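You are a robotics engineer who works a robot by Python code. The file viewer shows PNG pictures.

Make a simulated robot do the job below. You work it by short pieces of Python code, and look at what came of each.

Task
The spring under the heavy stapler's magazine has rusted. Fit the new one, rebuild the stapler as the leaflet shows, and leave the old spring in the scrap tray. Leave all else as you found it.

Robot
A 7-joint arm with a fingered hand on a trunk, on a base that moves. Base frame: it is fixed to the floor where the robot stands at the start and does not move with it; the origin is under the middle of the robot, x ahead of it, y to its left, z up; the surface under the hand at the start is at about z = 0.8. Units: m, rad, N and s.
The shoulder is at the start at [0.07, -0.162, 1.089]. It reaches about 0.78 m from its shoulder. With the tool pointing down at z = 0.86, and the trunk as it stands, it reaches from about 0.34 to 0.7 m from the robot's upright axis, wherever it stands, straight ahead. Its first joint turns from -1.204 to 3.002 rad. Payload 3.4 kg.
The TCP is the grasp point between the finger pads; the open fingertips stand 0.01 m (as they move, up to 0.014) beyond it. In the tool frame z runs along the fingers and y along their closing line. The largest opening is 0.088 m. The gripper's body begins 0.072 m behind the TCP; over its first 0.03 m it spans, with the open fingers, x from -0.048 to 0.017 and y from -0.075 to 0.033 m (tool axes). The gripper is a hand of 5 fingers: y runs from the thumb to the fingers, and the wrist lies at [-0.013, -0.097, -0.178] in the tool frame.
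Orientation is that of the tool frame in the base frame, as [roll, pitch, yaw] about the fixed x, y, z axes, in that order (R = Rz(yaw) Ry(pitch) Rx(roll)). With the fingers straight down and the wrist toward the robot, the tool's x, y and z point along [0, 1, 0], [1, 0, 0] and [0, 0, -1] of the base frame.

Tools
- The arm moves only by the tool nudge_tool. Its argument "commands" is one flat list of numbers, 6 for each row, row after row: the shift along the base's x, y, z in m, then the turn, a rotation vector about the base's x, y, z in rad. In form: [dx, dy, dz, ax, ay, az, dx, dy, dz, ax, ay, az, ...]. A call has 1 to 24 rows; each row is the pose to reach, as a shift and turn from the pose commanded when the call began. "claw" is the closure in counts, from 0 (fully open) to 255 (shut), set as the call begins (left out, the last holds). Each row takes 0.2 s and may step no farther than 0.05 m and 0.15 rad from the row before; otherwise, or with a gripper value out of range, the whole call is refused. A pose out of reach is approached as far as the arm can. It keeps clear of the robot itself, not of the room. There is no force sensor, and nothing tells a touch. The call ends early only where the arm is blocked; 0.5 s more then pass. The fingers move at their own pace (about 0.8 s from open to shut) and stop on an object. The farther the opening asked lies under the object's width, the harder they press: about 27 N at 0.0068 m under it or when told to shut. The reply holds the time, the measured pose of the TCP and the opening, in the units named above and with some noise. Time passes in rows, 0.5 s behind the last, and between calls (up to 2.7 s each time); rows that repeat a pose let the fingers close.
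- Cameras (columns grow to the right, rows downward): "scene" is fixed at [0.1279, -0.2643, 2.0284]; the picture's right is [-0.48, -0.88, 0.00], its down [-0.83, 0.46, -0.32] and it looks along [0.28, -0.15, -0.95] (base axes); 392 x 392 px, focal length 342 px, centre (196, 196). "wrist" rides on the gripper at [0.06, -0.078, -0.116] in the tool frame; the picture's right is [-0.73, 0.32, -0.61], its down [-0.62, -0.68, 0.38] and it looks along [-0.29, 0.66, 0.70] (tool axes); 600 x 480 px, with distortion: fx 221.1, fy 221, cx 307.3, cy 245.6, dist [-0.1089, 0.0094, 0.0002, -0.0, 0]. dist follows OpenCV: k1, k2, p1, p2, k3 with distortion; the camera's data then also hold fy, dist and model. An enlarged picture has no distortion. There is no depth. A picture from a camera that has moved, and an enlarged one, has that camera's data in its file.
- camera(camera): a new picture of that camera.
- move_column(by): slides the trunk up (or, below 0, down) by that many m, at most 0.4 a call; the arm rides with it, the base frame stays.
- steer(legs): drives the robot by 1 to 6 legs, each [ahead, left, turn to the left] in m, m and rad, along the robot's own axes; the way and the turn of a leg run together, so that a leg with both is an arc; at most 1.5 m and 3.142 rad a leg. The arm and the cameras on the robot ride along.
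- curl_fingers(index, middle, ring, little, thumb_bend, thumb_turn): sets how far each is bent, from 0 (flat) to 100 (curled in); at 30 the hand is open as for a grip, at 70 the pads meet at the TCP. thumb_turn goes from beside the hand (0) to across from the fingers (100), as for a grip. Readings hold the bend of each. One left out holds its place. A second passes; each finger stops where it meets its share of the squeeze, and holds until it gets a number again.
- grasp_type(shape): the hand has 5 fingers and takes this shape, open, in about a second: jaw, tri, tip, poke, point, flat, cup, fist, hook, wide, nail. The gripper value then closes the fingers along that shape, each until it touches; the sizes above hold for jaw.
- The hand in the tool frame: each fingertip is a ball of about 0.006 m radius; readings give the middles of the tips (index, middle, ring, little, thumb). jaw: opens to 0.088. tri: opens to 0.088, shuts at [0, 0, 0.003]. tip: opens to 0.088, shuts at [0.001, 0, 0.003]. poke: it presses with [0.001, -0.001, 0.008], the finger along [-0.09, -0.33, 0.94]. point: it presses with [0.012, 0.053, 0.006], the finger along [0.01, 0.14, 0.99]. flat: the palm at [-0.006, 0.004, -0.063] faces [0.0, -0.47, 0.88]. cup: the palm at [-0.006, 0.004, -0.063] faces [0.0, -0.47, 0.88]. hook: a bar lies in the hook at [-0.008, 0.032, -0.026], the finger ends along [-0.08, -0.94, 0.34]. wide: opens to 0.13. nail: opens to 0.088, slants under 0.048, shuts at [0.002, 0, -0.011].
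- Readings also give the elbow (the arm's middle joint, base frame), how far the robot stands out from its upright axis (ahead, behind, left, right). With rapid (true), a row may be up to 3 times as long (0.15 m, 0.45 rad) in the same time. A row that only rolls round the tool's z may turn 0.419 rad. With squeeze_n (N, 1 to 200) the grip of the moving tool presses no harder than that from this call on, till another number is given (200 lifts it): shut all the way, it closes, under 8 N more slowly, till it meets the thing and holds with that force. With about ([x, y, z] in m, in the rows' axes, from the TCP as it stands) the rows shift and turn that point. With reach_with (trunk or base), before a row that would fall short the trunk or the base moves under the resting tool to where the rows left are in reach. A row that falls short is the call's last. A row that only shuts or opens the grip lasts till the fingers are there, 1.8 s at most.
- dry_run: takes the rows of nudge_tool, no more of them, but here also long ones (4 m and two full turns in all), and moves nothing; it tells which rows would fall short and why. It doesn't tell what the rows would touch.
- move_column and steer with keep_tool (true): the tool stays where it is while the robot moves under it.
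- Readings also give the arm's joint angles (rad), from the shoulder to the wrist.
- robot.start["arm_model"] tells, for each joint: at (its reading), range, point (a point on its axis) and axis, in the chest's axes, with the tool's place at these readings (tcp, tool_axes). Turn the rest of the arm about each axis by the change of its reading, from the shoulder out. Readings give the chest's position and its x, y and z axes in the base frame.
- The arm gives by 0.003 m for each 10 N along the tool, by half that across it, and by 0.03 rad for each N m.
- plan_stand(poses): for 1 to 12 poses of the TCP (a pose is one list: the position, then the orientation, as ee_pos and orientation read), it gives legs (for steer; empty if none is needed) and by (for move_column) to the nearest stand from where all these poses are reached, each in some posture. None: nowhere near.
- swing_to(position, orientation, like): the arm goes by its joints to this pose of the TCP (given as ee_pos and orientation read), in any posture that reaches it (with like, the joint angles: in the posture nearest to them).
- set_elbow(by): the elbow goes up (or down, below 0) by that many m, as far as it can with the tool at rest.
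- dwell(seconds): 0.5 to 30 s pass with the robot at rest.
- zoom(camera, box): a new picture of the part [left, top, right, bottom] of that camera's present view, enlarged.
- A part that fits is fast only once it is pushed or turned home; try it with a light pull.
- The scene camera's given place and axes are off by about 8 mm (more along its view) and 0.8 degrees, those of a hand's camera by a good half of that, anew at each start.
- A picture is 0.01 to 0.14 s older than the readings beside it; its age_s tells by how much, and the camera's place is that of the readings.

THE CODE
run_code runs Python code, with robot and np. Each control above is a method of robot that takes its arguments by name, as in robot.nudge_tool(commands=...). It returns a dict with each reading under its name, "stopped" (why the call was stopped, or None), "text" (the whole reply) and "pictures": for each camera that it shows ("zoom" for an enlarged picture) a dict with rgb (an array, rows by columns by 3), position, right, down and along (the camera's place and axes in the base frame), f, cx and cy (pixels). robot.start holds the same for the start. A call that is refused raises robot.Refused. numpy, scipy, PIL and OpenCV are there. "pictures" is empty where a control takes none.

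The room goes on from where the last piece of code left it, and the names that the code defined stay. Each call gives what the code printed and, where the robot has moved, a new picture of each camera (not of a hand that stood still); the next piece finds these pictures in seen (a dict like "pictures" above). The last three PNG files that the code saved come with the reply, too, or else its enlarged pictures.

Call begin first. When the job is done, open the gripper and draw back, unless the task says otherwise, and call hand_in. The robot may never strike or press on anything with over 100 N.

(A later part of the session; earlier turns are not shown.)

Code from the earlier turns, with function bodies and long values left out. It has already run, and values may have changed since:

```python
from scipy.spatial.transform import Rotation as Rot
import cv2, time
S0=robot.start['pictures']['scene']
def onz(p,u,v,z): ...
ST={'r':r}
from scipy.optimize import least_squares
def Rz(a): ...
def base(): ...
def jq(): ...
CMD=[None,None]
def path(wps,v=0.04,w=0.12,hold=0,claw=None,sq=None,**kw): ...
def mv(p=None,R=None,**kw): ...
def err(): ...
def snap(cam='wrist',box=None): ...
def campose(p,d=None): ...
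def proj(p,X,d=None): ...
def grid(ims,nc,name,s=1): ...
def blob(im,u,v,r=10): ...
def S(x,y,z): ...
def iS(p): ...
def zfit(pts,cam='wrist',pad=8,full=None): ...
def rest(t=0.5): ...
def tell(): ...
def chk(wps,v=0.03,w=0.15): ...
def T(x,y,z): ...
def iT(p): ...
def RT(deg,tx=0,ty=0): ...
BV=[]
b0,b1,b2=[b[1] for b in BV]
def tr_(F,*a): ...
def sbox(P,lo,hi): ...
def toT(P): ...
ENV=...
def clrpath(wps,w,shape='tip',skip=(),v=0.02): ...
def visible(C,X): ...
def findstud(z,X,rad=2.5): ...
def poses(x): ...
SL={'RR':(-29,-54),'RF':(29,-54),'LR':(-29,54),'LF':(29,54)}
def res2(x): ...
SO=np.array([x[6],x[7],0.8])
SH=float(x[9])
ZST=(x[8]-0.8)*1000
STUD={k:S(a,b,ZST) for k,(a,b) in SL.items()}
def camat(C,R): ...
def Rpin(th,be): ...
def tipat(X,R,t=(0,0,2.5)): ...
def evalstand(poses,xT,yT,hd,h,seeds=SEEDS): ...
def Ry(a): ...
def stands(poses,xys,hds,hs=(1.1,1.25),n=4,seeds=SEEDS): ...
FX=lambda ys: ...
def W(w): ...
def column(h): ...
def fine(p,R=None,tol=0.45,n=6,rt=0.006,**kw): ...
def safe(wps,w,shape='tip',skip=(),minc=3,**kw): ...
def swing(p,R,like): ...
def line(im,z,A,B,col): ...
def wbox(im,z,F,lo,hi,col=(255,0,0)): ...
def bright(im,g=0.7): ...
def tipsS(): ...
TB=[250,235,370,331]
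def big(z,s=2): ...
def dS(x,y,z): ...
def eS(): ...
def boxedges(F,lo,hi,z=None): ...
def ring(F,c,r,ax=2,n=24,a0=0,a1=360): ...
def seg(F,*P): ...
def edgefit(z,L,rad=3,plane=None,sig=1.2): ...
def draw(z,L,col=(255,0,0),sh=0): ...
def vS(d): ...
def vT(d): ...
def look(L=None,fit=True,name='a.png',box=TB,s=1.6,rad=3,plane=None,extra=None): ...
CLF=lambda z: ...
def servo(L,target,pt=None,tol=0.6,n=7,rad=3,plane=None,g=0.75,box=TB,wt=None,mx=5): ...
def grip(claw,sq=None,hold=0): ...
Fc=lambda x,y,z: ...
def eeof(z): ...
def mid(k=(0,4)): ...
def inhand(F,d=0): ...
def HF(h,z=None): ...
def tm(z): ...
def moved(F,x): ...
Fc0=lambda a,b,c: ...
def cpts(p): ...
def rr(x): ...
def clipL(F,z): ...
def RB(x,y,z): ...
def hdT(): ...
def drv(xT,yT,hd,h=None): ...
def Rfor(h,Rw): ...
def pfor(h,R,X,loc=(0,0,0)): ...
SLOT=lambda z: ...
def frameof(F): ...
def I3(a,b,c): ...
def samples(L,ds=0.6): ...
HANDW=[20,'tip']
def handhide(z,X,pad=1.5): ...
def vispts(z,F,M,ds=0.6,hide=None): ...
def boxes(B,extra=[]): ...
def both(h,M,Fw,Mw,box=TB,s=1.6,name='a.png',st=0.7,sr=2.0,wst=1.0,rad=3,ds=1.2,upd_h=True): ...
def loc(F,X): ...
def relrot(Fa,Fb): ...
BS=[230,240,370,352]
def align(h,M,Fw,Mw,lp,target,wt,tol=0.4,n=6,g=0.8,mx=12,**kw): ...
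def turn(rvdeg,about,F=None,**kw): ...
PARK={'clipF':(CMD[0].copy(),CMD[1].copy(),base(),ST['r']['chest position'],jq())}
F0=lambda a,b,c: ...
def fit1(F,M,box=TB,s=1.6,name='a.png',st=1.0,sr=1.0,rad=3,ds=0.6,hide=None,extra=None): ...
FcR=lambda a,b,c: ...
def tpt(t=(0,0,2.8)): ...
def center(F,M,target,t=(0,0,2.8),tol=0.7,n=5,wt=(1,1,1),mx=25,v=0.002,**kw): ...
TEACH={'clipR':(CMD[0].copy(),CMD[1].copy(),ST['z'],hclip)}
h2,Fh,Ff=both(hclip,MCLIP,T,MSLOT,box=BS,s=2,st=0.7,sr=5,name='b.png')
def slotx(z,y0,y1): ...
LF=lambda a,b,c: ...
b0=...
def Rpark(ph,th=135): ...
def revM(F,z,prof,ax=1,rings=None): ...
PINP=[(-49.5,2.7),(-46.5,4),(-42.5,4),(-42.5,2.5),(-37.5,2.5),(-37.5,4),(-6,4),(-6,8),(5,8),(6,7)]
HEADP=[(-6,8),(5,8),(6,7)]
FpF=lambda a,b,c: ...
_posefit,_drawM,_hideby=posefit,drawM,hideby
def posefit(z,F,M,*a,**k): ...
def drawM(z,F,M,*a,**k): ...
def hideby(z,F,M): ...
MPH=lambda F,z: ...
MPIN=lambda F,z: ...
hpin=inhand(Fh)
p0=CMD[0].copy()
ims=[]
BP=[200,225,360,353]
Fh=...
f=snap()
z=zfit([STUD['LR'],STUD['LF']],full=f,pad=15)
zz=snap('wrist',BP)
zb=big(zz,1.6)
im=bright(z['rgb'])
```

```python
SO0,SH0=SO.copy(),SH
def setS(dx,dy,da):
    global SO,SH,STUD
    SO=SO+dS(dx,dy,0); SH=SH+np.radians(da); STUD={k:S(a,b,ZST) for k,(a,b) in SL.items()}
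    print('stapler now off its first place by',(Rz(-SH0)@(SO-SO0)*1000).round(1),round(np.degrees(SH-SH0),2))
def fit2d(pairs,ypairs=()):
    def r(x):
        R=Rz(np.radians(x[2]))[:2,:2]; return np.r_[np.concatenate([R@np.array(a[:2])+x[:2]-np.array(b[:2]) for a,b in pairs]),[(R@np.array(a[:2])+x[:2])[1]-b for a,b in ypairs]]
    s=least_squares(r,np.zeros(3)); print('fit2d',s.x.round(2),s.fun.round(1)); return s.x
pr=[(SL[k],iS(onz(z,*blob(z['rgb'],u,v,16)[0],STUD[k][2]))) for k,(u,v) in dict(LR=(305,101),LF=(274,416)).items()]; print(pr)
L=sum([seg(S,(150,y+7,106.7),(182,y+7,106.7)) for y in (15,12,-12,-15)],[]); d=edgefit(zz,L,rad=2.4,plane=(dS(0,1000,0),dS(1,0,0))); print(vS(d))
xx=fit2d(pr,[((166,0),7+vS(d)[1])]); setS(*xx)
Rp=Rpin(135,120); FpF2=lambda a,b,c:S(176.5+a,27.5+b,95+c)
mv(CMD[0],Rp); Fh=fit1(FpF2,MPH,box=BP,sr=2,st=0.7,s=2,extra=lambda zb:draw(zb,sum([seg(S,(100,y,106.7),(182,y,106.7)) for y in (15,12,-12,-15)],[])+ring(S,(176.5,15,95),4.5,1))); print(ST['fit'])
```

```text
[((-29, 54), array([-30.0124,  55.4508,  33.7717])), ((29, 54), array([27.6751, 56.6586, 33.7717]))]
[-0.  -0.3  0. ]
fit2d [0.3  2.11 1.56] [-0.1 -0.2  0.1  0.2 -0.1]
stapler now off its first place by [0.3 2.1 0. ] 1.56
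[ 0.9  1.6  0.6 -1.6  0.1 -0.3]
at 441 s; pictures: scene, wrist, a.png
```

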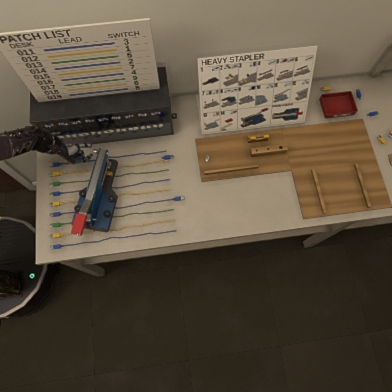

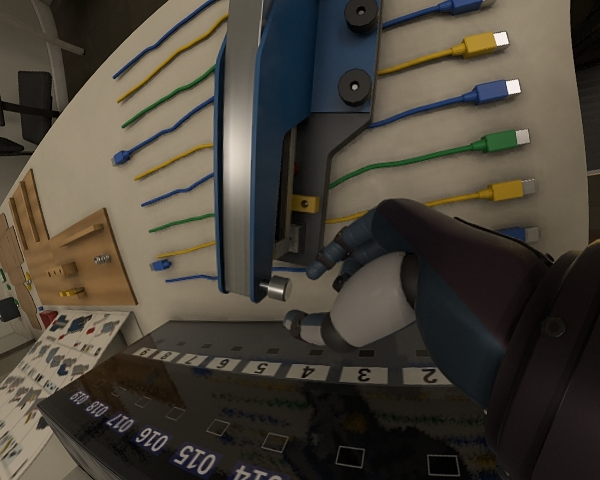

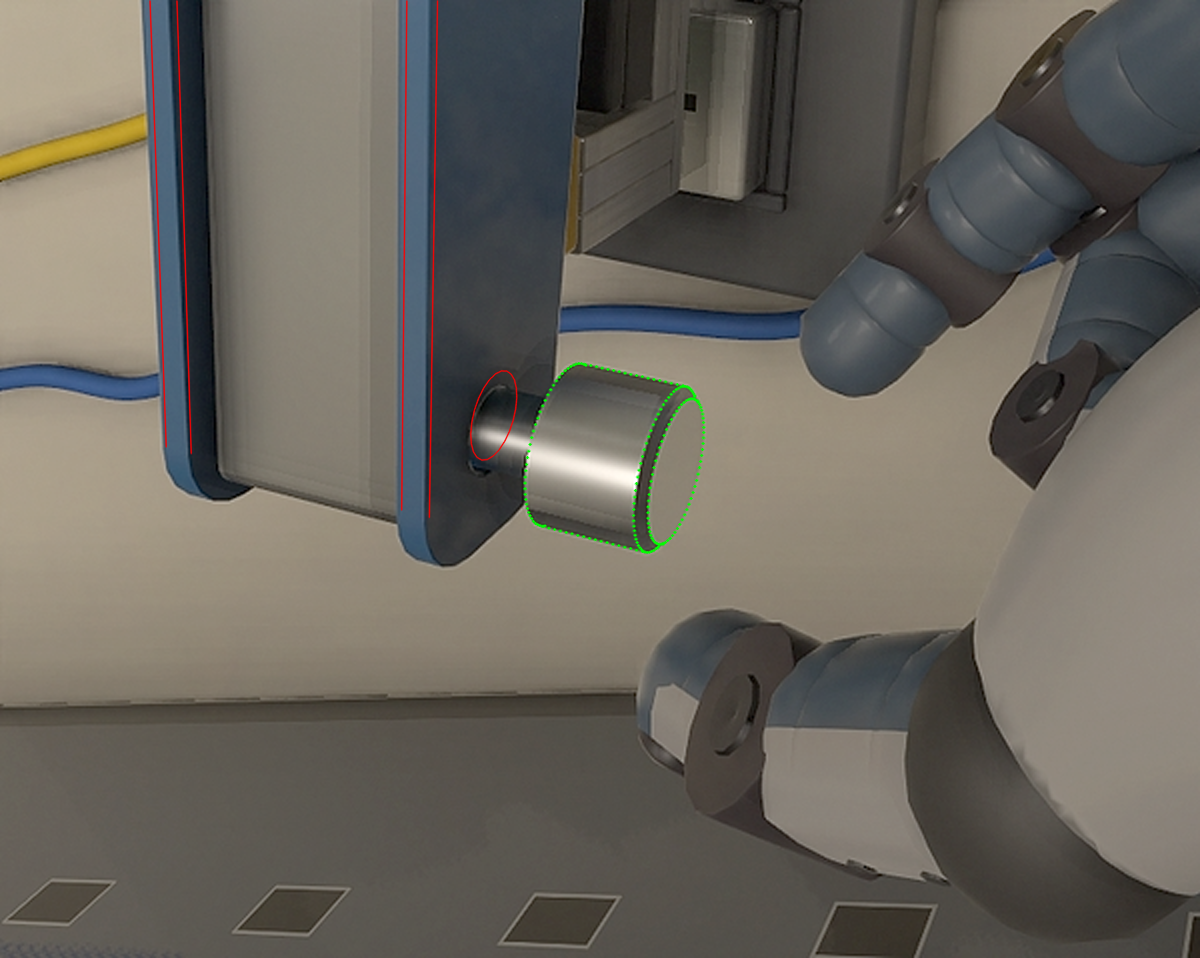

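```python
FpF2=lambda a,b,c:S(176.5+a,29+b,95+c)
Fh=center(FpF2,MPH,(0,6,0),n=2,box=TB,sr=0.5,st=0.7); Fh=center(FpF2,MPH,(0,0.3,0),box=TB,sr=0.5,st=0.7,tol=0.6); hpin=inhand(Fh)
grip(255,sq=20); HANDW[0]=14
MNOSE=dict(L=sum([seg(I3,(150,y,106.7),(182,y,106.7)) for y in (15,12,-12,-15)],[]))
def pinout(name='a.png'):
    z=snap('wrist',BP);ST['z']=z; Fh,xh=posefit(z,HF(hpin,z),MPH,0.8,2,rad=3); L=[(S(*a),S(*b)) for a,b in MNOSE['L']]; d=edgefit(z,L,rad=2.4,plane=(dS(0,1000,0),dS(1,0,0)))
    zb=big(z,1.4); drawM(zb,Fh,MPH); draw(zb,L,sh=d); ST['zb']=zb
    if name: grid([zb['rgb']],1,name)
    c=iS(Fh(0,0,0)-d); print('   head',c.round(1),'slip',xh[:3].round(1),'nose',vS(d)[1],'err',vS(err()[0])); return c[1]
y0=pinout(None); p0=CMD[0].copy()
def wiggle(p,r,dy0,dy1,n=12,turns=1):
    wp=[(p+dS(r*np.cos(a)*min(1,k/2,(n*turns-k)/2),dy0+(dy1-dy0)*k/(n*turns),r*np.sin(a)*min(1,k/2,(n*turns-k)/2)),None) for k,a in zip(range(1,n*turns+1),np.arange(n*turns)*2*np.pi/n)]
    return path(wp)
mv(p0+dS(0,-1.5,0),v=0.001); pinout(None)
for r,dy in [(0.8,2.5),(1.4,3),(2.0,3)]:
    wiggle(p0,r,0,dy,turns=2); y=pinout()
    if y>y0+1.5: break
```

```text
c 0 [-0.7 17.8  0.9] [ 0.8  0.3  0.8 -1.   0.  -0.2]
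  c 1 [0.6 5.1 0.6] [ 0.6  1.7 -0.6 -1.  -0.  -0.1]
  c 0 [0.6 5.1 0.6] [ 0.6  1.7 -0.6 -1.  -0.  -0.2]
  c 1 [ 0.1 -0.6  0.5] [-0.5  1.  -0.6 -0.9 -0.  -0. ]
  c 2 [-1.2  0.  -0.1] [-0.2  0.6 -0.2 -1.  -0.  -0. ]
  c 3 [ 0.8  1.3 -0. ] [-0.2  1.6 -0.8 -1.  -0.  -0.1]
  c 4 [0.  0.9 0.3] [ 0.5  1.6 -0.5 -1.  -0.  -0.1]
grip 0.0098 [66.0, 97.0, 98.0, 99.0, 65.0, 100.0] [[0.0006, 0.0101, 0.0023], [-0.0071, -0.0028, -0.0446], [0.0001, -0.0111, 0.0019]]
   head [176.7  28.5  94.7] slip [-0.5  0.1  0. ] nose 2.0 err [-2.1 -0.3  0.5]
   head [177.   27.8  94.7] slip [-0.5  0.2  0. ] nose 1.5 err [-0.5 -0.   1.7]
   head [176.4  31.2  95.2] slip [-0.5 -0.   0. ] nose 0.5 err [-2.  -0.9  1.3]
at 452 s; pictures: scene, wrist, a.png
```

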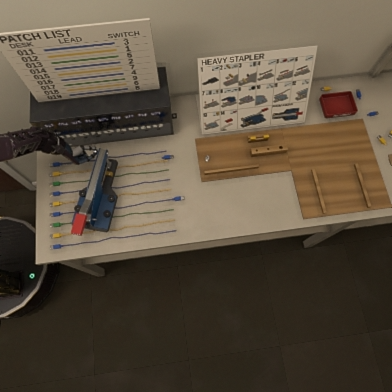

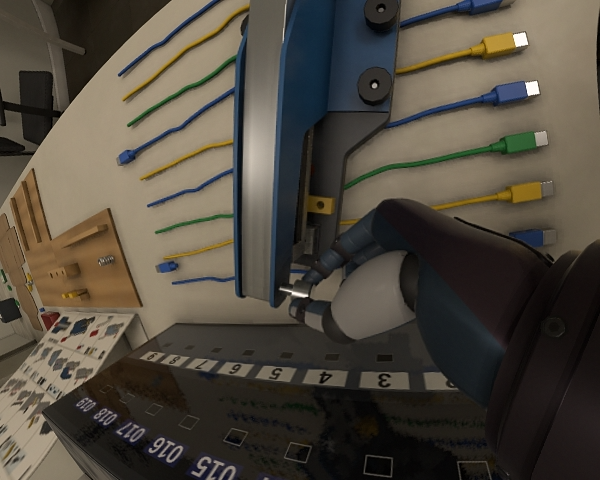

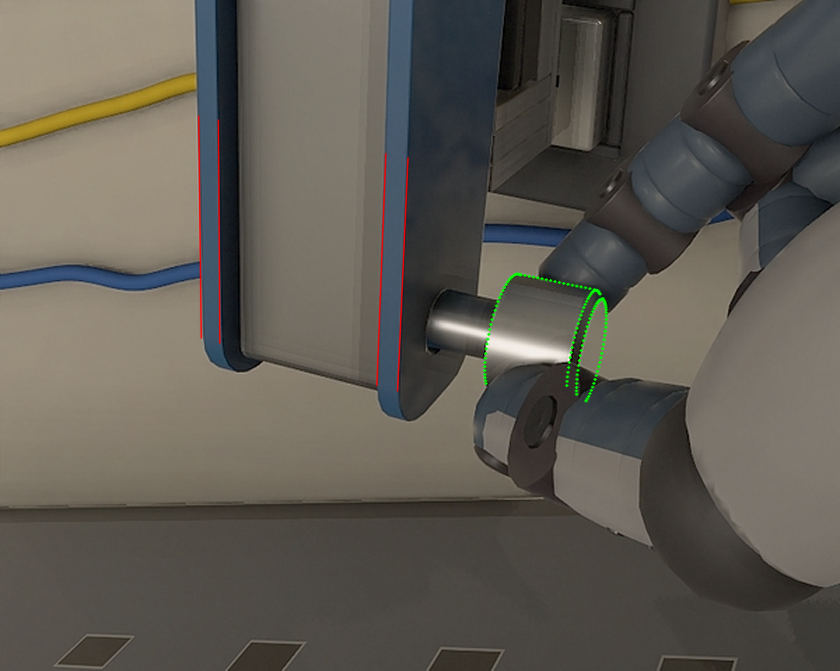

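```python
def drawpin(y,yend,out,step=3.0,nmax=26):
    stuck=0
    for i in range(nmax):
        if y>=yend: return True
        p=CMD[0].copy(); st=step if y<35 or 50<y<58 else min(5,max(step,50-y)) if y<50 else step
        wiggle(p,0.7+0.5*stuck,0,st,n=8,turns=1+(stuck>0)); y2=out()
        if y2<y+st-1.6:
            stuck+=1; mv(CMD[0]+dS(0,-(y+st-y2),0),v=0.001); print('  held back')
            if stuck>3: return False
        else: stuck=0
        y=y2
    return False
print(drawpin(31.2,67,pinout))
```

```text
head [176.8  34.7  94.8] slip [-0.5 -0.   0.1] nose 1.2 err [-0.9  1.   1.8]
   head [177.   37.6  94.2] slip [-0.5 -0.1  0.1] nose 0.5 err [-0.8 -0.6  1.4]
   head [176.6  40.5  93.7] slip [-0.5  0.   0. ] nose 0.6 err [-1.4 -1.   1.9]
  held back
   head [175.7  44.5  93.9] slip [-0.6 -0.5  0.1] nose 0.6 err [-1.9  0.1  0.2]
   head [174.8  50.8  96. ] slip [-0.5 -0.2  0. ] nose 0.6 err [-2.2 -1.   1.1]
   head [176.5  53.8  94.8] slip [-0.6 -0.2  0.1] nose 0.4 err [-2.7 -1.  -0.4]
   head [177.1  56.6  94.7] slip [-0.4 -0.  -0.2] nose 0.6 err [-2.3  0.  -1. ]
   head [175.5  58.5  94.2] slip [-0.5  0.  -0. ] nose 1.4 err [-1.5 -1.8  0.3]
   head [175.4  62.2  94.6] slip [-0.5 -0.1  0. ] nose 1.2 err [-2.5 -0.7 -0.2]
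   head [175.7  64.3  93.9] slip [-0.5 -0.1 -0. ] nose 2.0 err [-2.3 -0.5  0.6]
   head [176.9  67.3  94.8] slip [-0.4 -0.2 -0.2] nose 1.3 err [-2.2 -0.7  0.7]
True
at 475 s; pictures: scene, wrist, a.png
```

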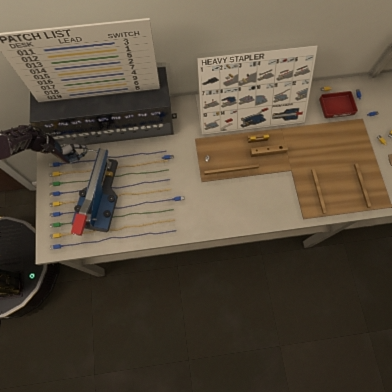

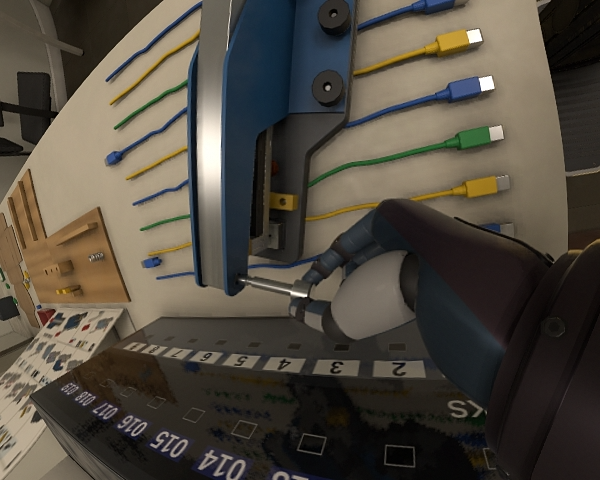

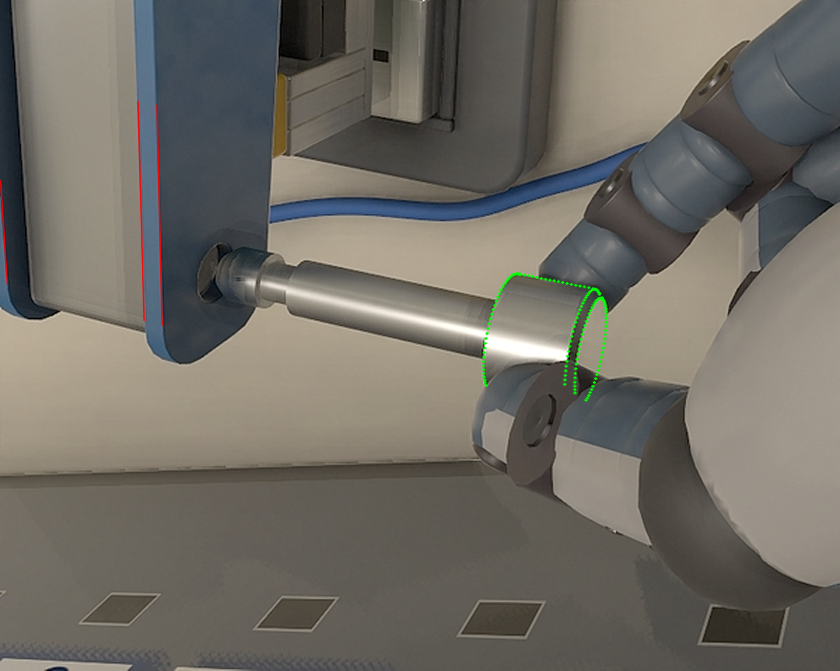

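```python
BQ=[215,245,330,337]
z=snap('wrist',BQ);ST['z']=z;TEACH['pinFout']=(z,CMD[0].copy(),CMD[1].copy())
Fh,xh=posefit(z,HF(hpin,z),MPIN,0.5,1.5,rad=1.5); print(xh); hpin=inhand(Fh)
zb=big(z,2); drawM(zb,Fh,MPIN); draw(zb,ring(S,(176.5,15,95),4.5,1),sh=dS(0,1,0)); grid([zb['rgb']],1,'a.png'); print(iS(Fh(0,0,0)),iS(Fh(0,-49.5,0)),loc(Fh,tpt()))
```

```text
[-0.4233 -0.0983 -0.07    0.1521 -0.0001  1.0587]
[176.8778  68.7015  94.9178] [177.7175  19.2145  95.6761] [0.4465 0.9467 0.3677]
at 475 s; pictures: a.png
```

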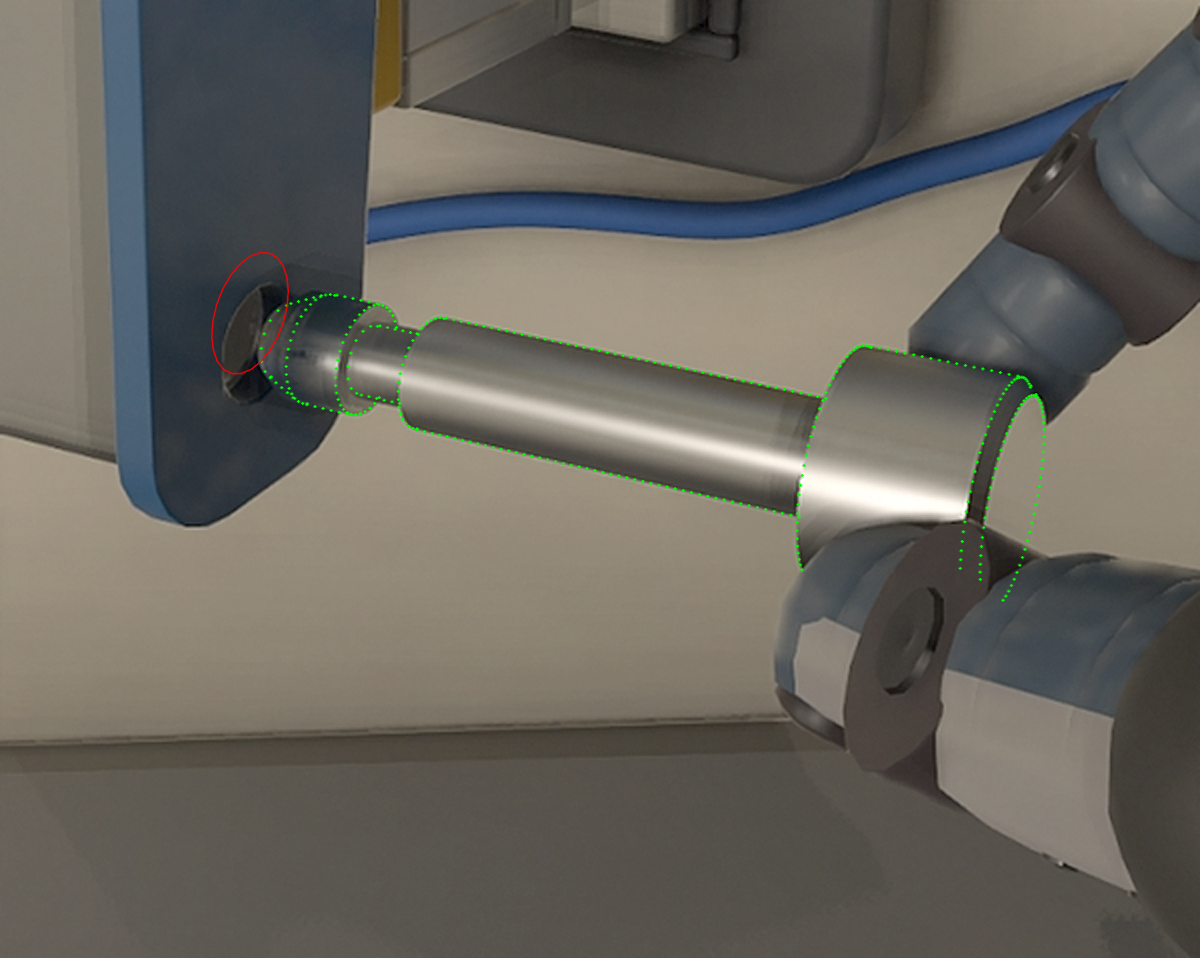

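```python
safe([(tipat(S(165,80,110),Rp),Rp),(tipat(S(110,90,200),Rp),Rp),(RB(0.10,-0.56,1.05),Rp)],16,v=0.03)
drv(0.15,0.76,0)
def pindir(h):
    a=-h[1][1]/np.linalg.norm(h[1][1]); return a
def Rpk(h,ph):
    R=Rpark(ph); a=R@pindir(h); ax=np.cross(a,[0,0,-1.]); return Rot.from_rotvec(ax/np.linalg.norm(ax)*np.arcsin(np.linalg.norm(ax))).as_matrix()@R
Rrel=Rz(np.radians(-25))@Rpk(hpin,60)
w=[(RB(0.30,-0.45,1.03),Rrel)]; print(chk(w),jq())
```

```text
base [ 0.4201  0.6566 -0.384 ] T [0.1481 0.7653]
(0.16, 1.133, array([ 1.51,  2.14, -2.13,  2.28,  0.07, -0.32,  0.28])) [ 0.04   2.194 -1.494  2.368  0.155 -0.822 -0.761]
at 481 s; pictures: scene, wrist
```

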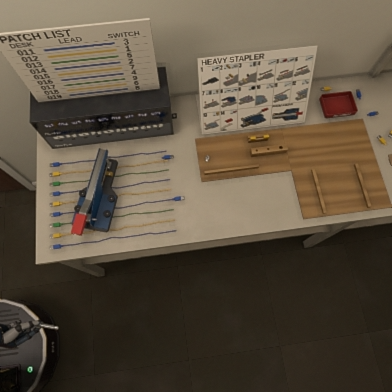

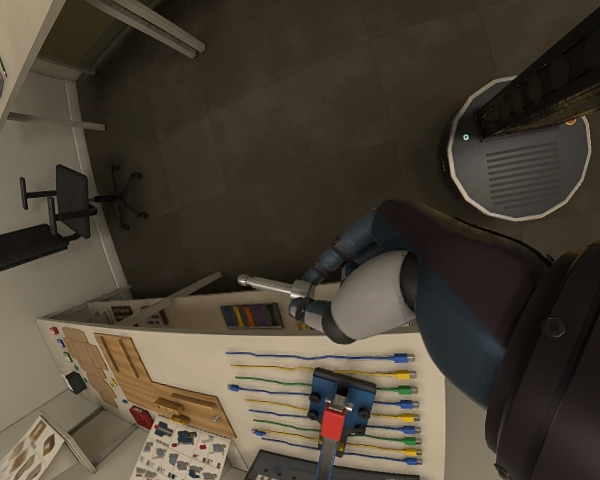

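```python
safe([(RB(0.36,-0.48,1.04),Rrel)],16,v=0.03,w=0.1)
drv(0.175,-0.3,25,1.24); print(jq())
Rk=Rpk(hpin,60); H1=(769.5,-523,33); H2=(770,-569.5,33)
pk_=pfor(hpin,Rk,T(*H1),(0,-49.5,0)); w=[(pk_+[0,0,0.08],Rk),(pk_+[0,0,0.02],Rk)]; print(chk(w+[(pk_-[0,0,0.03],Rk)])); safe(w,16); rest(); tell()
MBLK=boxes([((757,-645,3),(782.5,-503,33))],ring(I3,H1,4.5)+ring(I3,H2,4.5)); MBLK['dd']=1
BH=[170,190,380,358]
h2,Fh,Ff=both(hpin,MPIN,T,MBLK,box=BH,s=2,st=0.4,sr=1.5); print(ST['fit'],loc(Ff,Fh(0,-49.5,0)),loc(Ff,Fh(0,0,0)))
```

```text
Traceback (most recent call last):
  File "code79", line 2, in <module>
    safe([(RB(0.36,-0.48,1.04),Rrel)],16,v=0.03,w=0.1)
    ~~~~^^^^^^^^^^^^^^^^^^^^^^^^^^^^^^^^^^^^^^^^^^^^^^
TypeError: safe() got multiple values for argument 'w'
at 481 s; pictures: none, as the robot has not moved
```

```python
safe([(RB(0.36,-0.48,1.04),Rrel)],16,v=0.03)
drv(0.175,-0.3,25,1.24); print(jq())
Rk=Rpk(hpin,60); H1=(769.5,-523,33); H2=(770,-569.5,33)
pk_=pfor(hpin,Rk,T(*H1),(0,-49.5,0)); w=[(pk_+[0,0,0.08],Rk),(pk_+[0,0,0.02],Rk)]; print(chk(w+[(pk_-[0,0,0.03],Rk)])); safe(w,16); rest(); tell()
MBLK=boxes([((757,-645,3),(782.5,-503,33))],ring(I3,H1,4.5)+ring(I3,H2,4.5)); MBLK['dd']=1
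BH=[170,190,380,358]
h2,Fh,Ff=both(hpin,MPIN,T,MBLK,box=BH,s=2,st=0.4,sr=1.5); print(ST['fit'],loc(Ff,Fh(0,-49.5,0)),loc(Ff,Fh(0,0,0)))
```

```text
base [ 0.0725 -0.3311  0.07  ] T [ 0.1896 -0.281 ]
base [ 0.049  -0.3425  0.055 ] T [ 0.1719 -0.3002]
[ 1.14   2.018 -1.574  2.187  0.548 -0.318  0.094]
(0.368, 0.958, array([ 0.69,  1.39, -1.51,  1.67, -0.55, -0.45,  1.16]))
S [ 316.1 -546.9  104.2] err [-1.8  0.4 -1.2] [-0.1   0.23  0.2 ] grip 0.0096 q [ 1.246  1.496 -1.995  1.824 -0.339 -0.452  0.99 ]
(array([ 0.2, -0.3,  0.4, -0.3,  0. ,  0. ]), array([ 3. , -2.4,  1.6, -0.2,  0.8,  0.1])) [ 765.3834 -520.3248   50.4713] [ 765.14   -520.2536   99.9706]
at 498 s; pictures: scene, wrist, a.png
```

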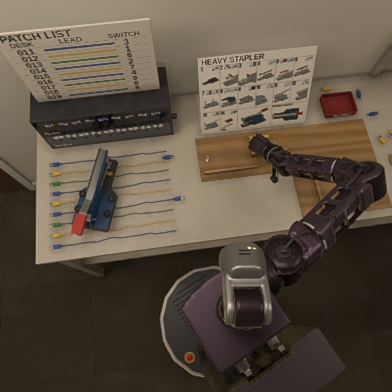

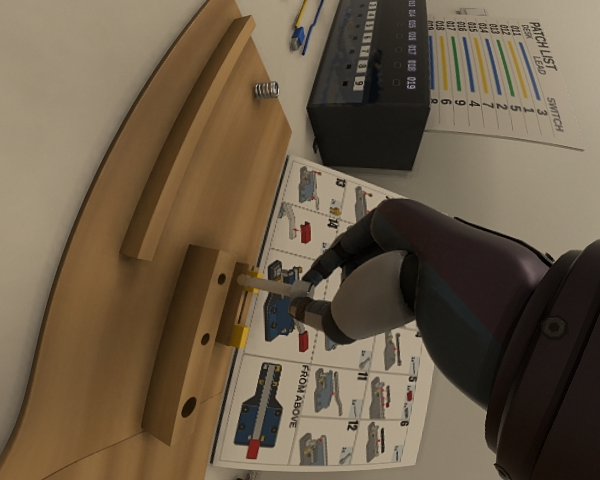

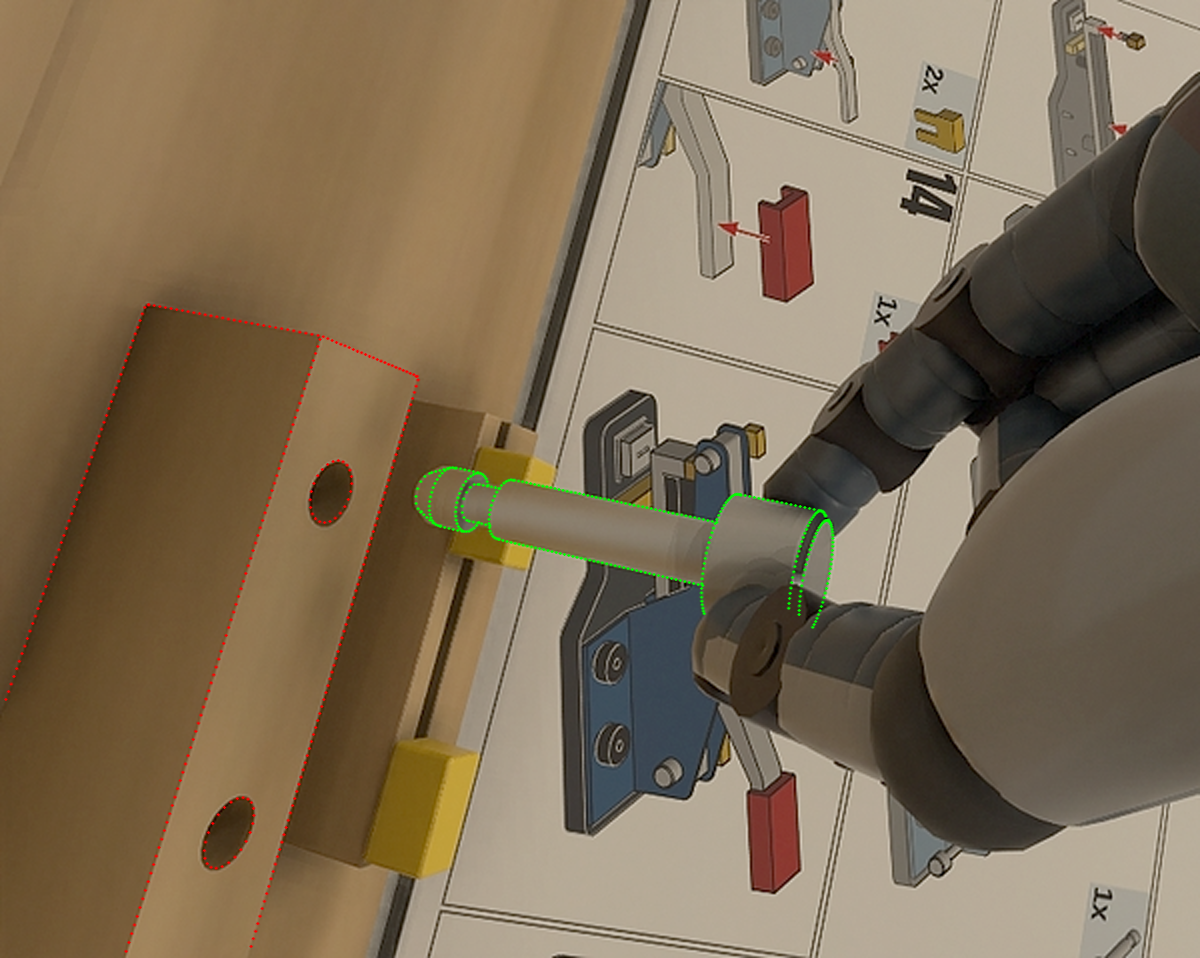

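```python
zb=ST['zb']
print('h1',tr_(iT,(b0,299,187),(b1,304,100),(b2,577,389),(zb,331,493)))
print('h2',tr_(iT,(b0,359,254),(b1,321,201),(zb,228,833)))
print('top corner',tr_(iT,(b0,289,144),(b1,322,59),(zb,418,376)),tr_(iT,(b0,254,172),(b1,271,59),(zb,321,336)))
print('bot corner',tr_(iT,(b0,240,187),(b1,255,86),(zb,146,305)))
print(iT(campose(zb)[0]))
```

```text
Traceback (most recent call last):
  File "code81", line 3, in <module>
    print('h1',tr_(iT,(b0,299,187),(b1,304,100),(b2,577,389),(zb,331,493)))
               ~~~^^^^^^^^^^^^^^^^^^^^^^^^^^^^^^^^^^^^^^^^^^^^^^^^^^^^^^^^
  File "code25", line 4, in tr_
    x,e=tri([ray(p,u,v) for p,u,v in a]); return F(x).round(1),np.array(e)*1000
             ~~~^^^^^^^
  File "code14", line 19, in ray
    if p.get('dist') is not None:
       ^^^^^
AttributeError: 'int' object has no attribute 'get'
at 498 s; pictures: none, as the robot has not moved
```

```python
B0,B1,B2=[b[1] for b in BV]
print('h1',tr_(iT,(B0,299,187),(B1,304,100),(B2,577,389),(zb,331,493)))
print('h2',tr_(iT,(B0,359,254),(B1,321,201),(zb,228,833)))
print('top corner',tr_(iT,(B0,289,144),(B1,322,59),(zb,418,376)),tr_(iT,(B0,254,172),(B1,271,59),(zb,321,336)))
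print('bot corner',tr_(iT,(B0,240,187),(B1,255,86),(zb,146,305)))
print(iT(campose(zb)[0]))
```

```text
h1 (array([ 769.5, -525.5,   36.2]), array([0.4, 0.9, 1. , 0.5]))
h2 (array([ 769.9, -570.8,   36.5]), array([0.9, 0.7, 0.3]))
top corner (array([ 780.9, -506.1,   37.2]), array([0.6, 0.5, 0.2])) (array([ 758.1, -505.6,   35.8]), array([0.8, 0.6, 0.3]))
bot corner (array([ 757.1, -505.8,    7.3]), array([0.3, 0.4, 0.2]))
[ 624.9405 -524.7541  141.4837]
at 498 s; pictures: none, as the robot has not moved
```

```python
H1=(769.5,-525.5,36.2); H2=(769.7,-570.7,36.2)
MBLK=boxes([((757.5,-645,6.5),(781.5,-505.7,36.2))],ring(I3,H1,4.6)+ring(I3,H2,4.6)); MBLK['dd']=1
ENV['blocks']=lambda P:np.minimum(np.minimum(sbox(toT(P),(757,-645,0),(783,-504,36)),sbox(toT(P),(817,-586,0),(841,-504,42))),sbox(toT(P),(705,-529,0),(716,-313,18)))
hpin=h2
align(hpin,MPIN,T,MBLK,(0,-49.5,0),(769.5,-525.5,39),(1,1,0.3),tol=0.6,n=4,mx=20,box=BH,s=2,st=0.3,sr=1,wst=0.5)
```

```text
al 0 at [ 769.3 -522.6   51. ] rot [ 80.7 -46.4 -46.9] (array([-0. ,  0. ,  0.1,  0.1,  0. ,  0. ]), array([-0.7, -0.1,  1.2, -0.2,  0.1,  0.2]))
  al 1 at [ 770.1 -527.    38.9] rot  
  al 2 at [ 769.7 -525.9   38.9] rot
at 501 s; pictures: scene, wrist, a.png
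```

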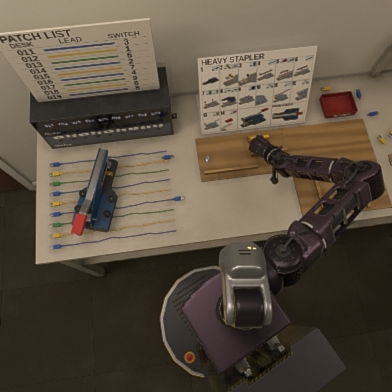

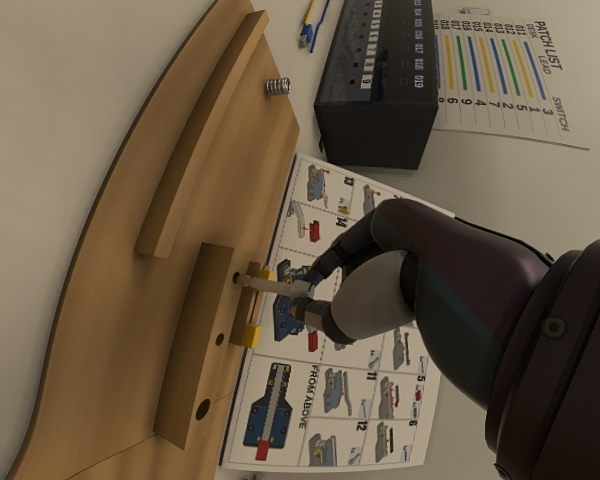

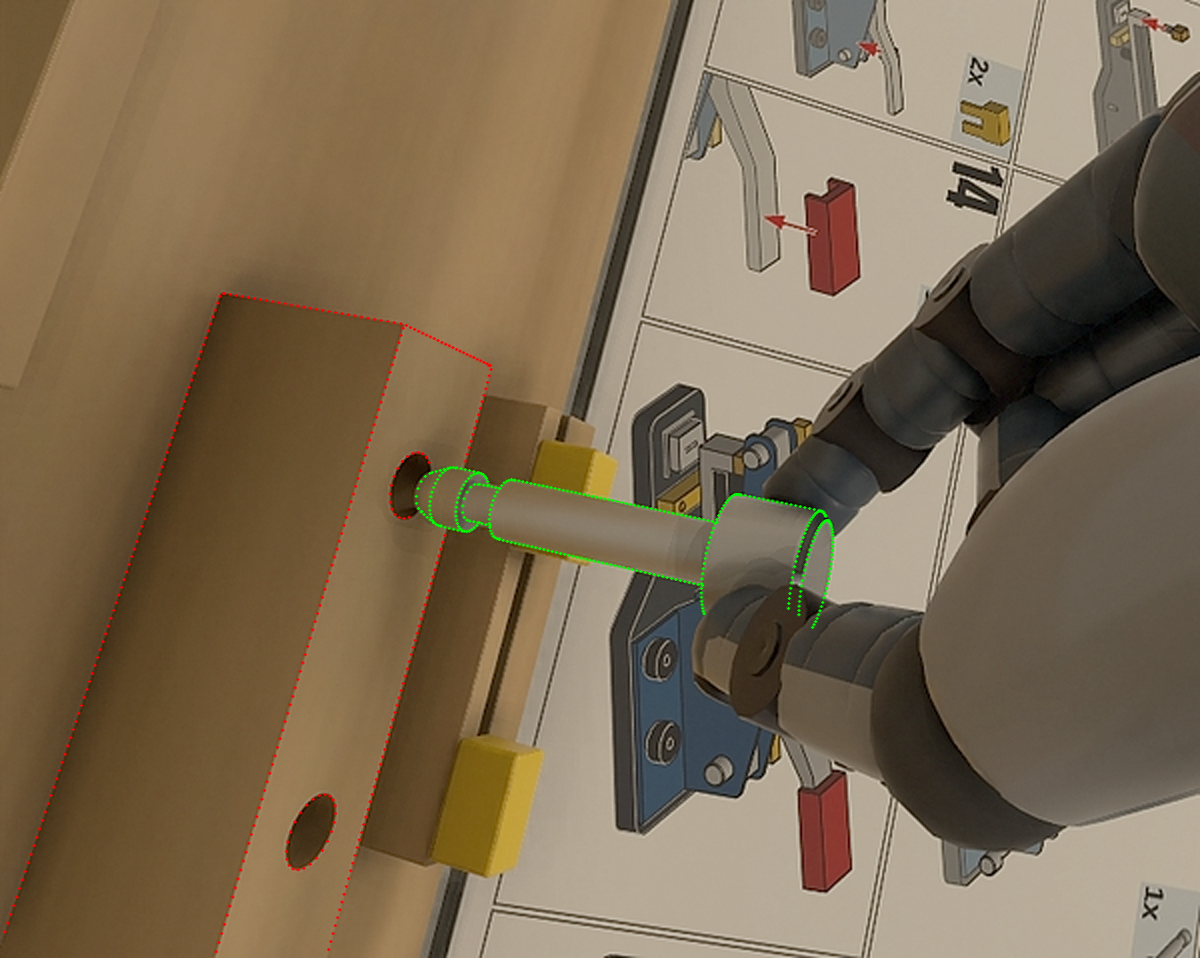

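```python
def sink(steps,h,M,Fw,Mw,lp,lim=2.6,**kw):
    ims=[]; e0=np.mean([vT(err()[0])[2]])
    for dz in steps:
        mv(CMD[0]-[0,0,dz/1000],v=0.001); h2,Fh,Ff=both(h,M,Fw,Mw,name=None,s=1,**kw); e=vT(err()[0]); print('  ',loc(Ff,Fh(*lp)).round(1),ST['fit'][0],e); ims.append(ST['zb']['rgb'])
        if e[2]>lim: print('  met something'); break
    grid(ims[-6:],3,'a.png')
sink([3,3,3,4,4,4,4,3],hpin,MPIN,T,MBLK,(0,-49.5,0),box=BH,st=0.4,sr=1.5,wst=0.5)
```

```text
[ 769.  -526.5   35.9] [-0.   0.   0.1  0.2 -0.   0.1] [-1.  -1.7 -2.3]
   [ 769.3 -526.2   33.2] [-0.   0.   0.1  0.3 -0.   0. ] [-0.9 -0.9 -0.9]
   [ 769.8 -526.    30. ] [-0.1  0.   0.1  0.4  0.   0.1] [ 0.  -0.9 -0.7]
   [ 769.9 -525.7   26.8] [ 0.  -0.   0.   0.6  0.   0.2] [ 1.2  1.3 -1. ]
   [ 770.4 -526.2   23.1] [ 0.1 -0.  -0.2  1.1 -0.   0.3] [-1.4 -0.2 -0.3]
   [ 769.7 -525.8   18.4] [-0.  -0.   0.   0.5 -0.   0. ] [-0.1 -1.  -1.6]
   [ 769.  -525.4   13.7] [-0.1 -0.   0.3  0.1 -0.  -0.4] [-1.3  0.6 -2. ]
   [ 769.6 -526.2   10.9] [-0.1 -0.   0.2  0.   0.  -0.2] [ 0.1  0.2 -1.1]
at 510 s; pictures: scene, wrist, a.png
```

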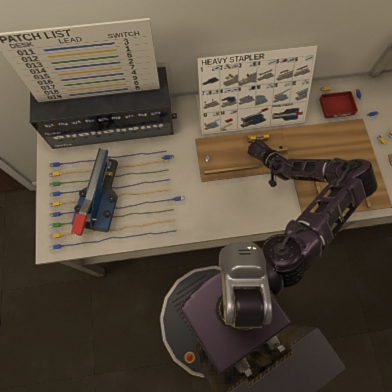

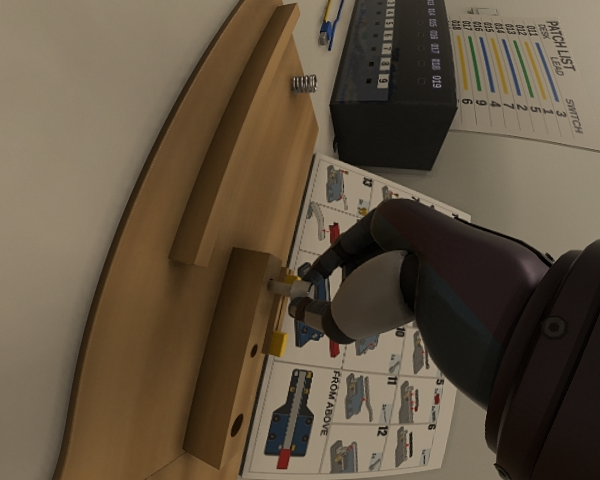

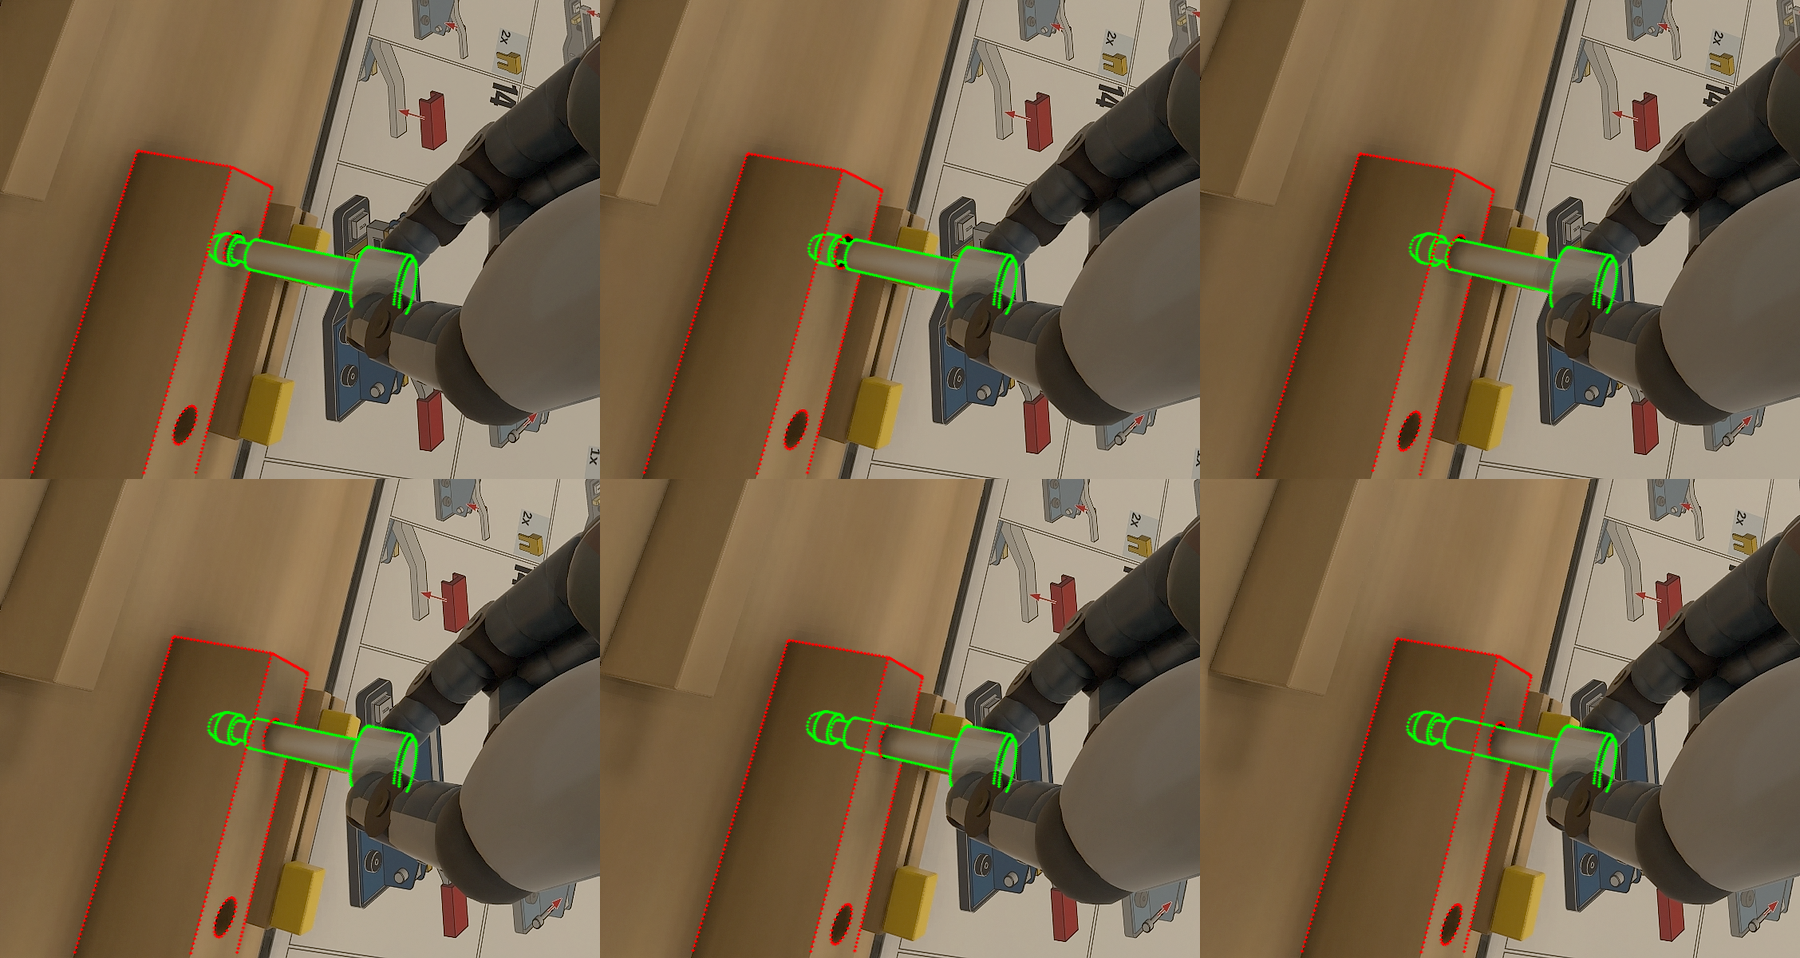

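```python
mv(CMD[0]-[0,0,0.003],v=0.001); print(vT(err()[0])); PARK['pinF']=(CMD[0].copy(),CMD[1].copy(),base(),ST['r']['chest position'],jq())
grip(W(27),hold=2); mv(CMD[0]+[0,0,0.02],v=0.004); HANDW[0]=27
Fv=lambda a,b,c:T(H1[0]+a,H1[1]+c,56+b)
Fv=lambda a,b,c:T(H1[0]+a,H1[1]-c,56+b)
Fh=fit1(Fv,MPH,box=BS,st=1,sr=1,name='b.png',s=1.2); print(ST['fit'])
safe([(CMD[0]+[0,0,0.06],None),(T(620,-680,220),RT(0,0,10))],27); rest(); r1=snap(); 
safe([(T(600,-720,200),RT(-40,0,25))],27); rest(); r2=snap()
grid([r1['rgb'],r2['rgb']],2,'a.png',1.5)
```

```text
[-0.3  0.4 -0.6]
grip 0.0269 [57.0, 93.0, 95.0, 96.0, 57.0, 100.0] [[0.0004, 0.0187, 0.004], [-0.0065, -0.0027, -0.0405], [0.0001, -0.0203, 0.0024]]
[-0.8  0.6  0.3 -0.2 -0.   0.2]
at 521 s; pictures: scene, wrist, b.png, a.png
```

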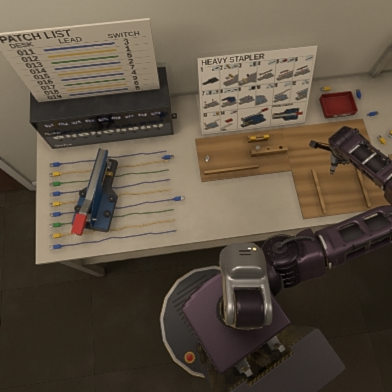

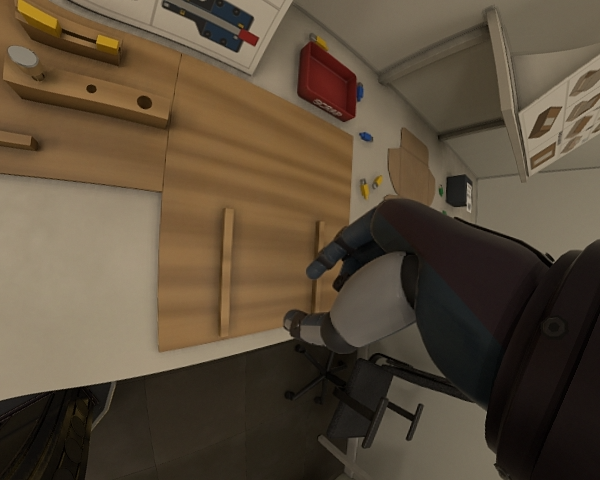

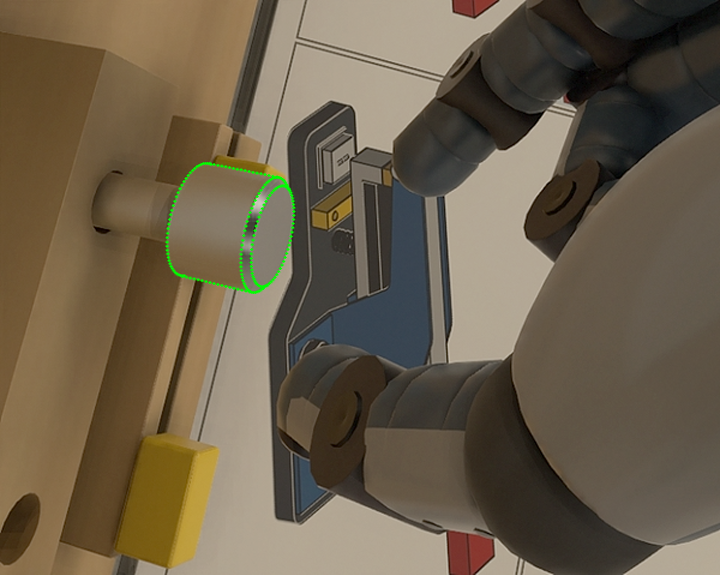

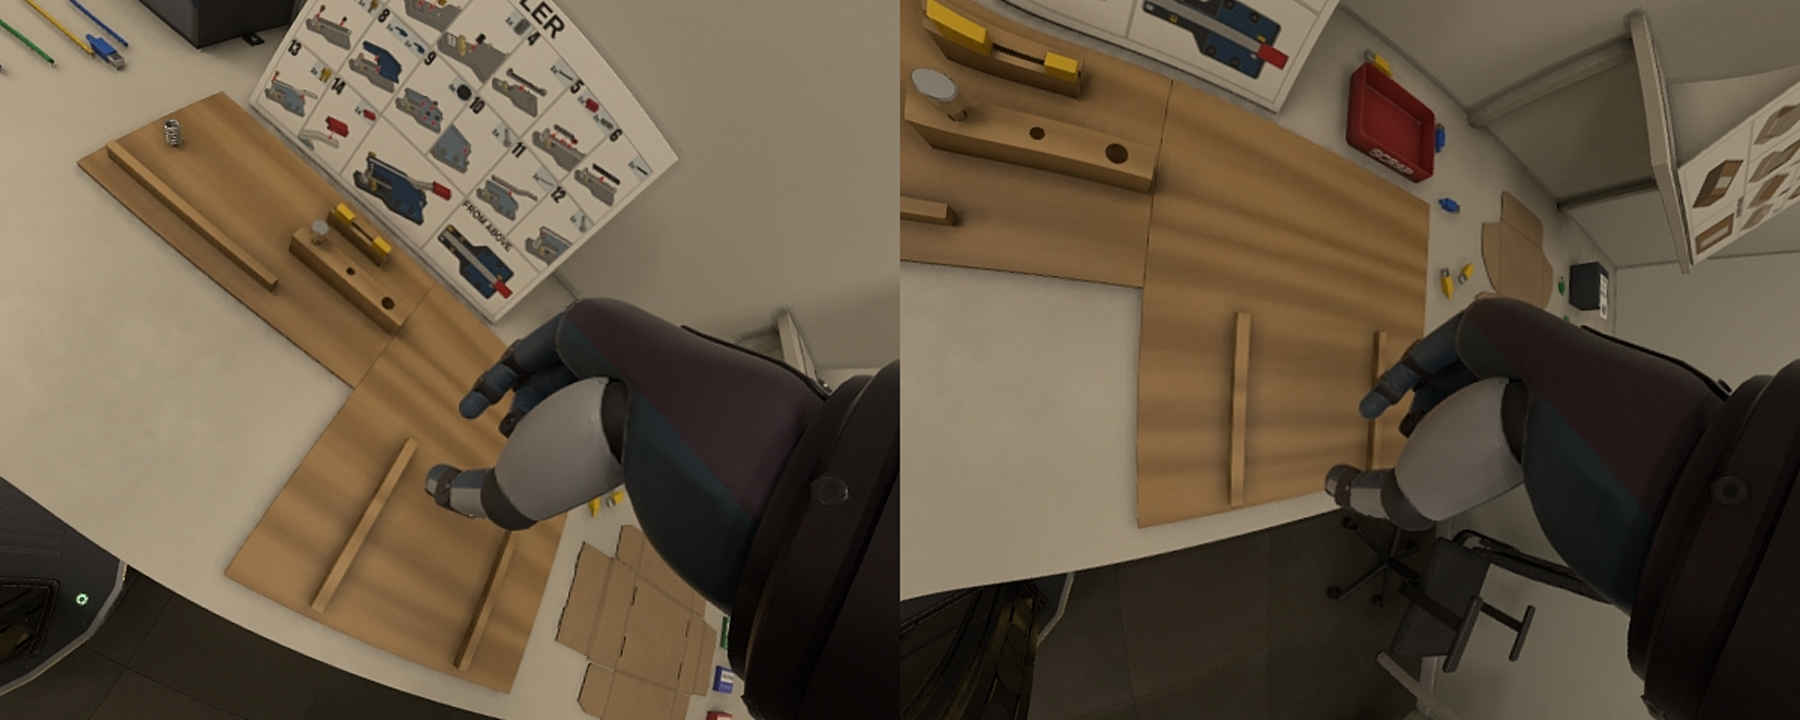

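```python
k=1/1.5
for n,a,b in [('rail1 far',(412,440),(343,313)),('rail1 near',(316,608),(336,503)),('board near-left',(224,574),(239,526)),('board inner',(354,388),(243,288))]:
    print(n,tr_(iT,(r1,a[0]*k,a[1]*k),(r2,b[0]*k,b[1]*k)))
print('rail2',iT(onz(r1,460*k,666*k,0.818)),iT(onz(r2,481*k,333*k,0.818)))
print('tray',[iT(onz(r2,u*k,v*k,0.835)).round() for u,v in[(466,63),(530,105),(533,170),(450,120)]])
g=onz(S0,207,160,0.81); print('tray by scene',[iT(onz(S0,u,v,0.835)).round() for u,v in[(319.5,94),(352,90),(357,111),(325,115)]],iT(g))
```

```text
rail1 far (array([ 668.8, -726.7,   26. ]), array([0.2, 0.2]))
rail1 near (array([ 501.1, -728.7,   23.8]), array([0.4, 0.4]))
board near-left (array([ 489.1, -652.3,    7.8]), array([0.3, 0.3]))
board inner (array([ 678.5, -649.2,   19.9]), array([0.2, 0.2]))
rail2 [ 501.9259 -897.7678   18.    ] [ 669.3144 -896.805    18.    ]
tray [array([ 974., -835.,   35.]), array([ 986., -949.,   35.]), array([ 894., -959.,   35.]), array([ 890., -819.,   35.])]
tray by scene [array([ 983., -804.,   35.]), array([ 985., -941.,   35.]), array([ 886., -934.,   35.]), array([ 884., -803.,   35.])] [ 760.5344 -311.0305   10.    ]
at 521 s; pictures: none, as the robot has not moved
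```

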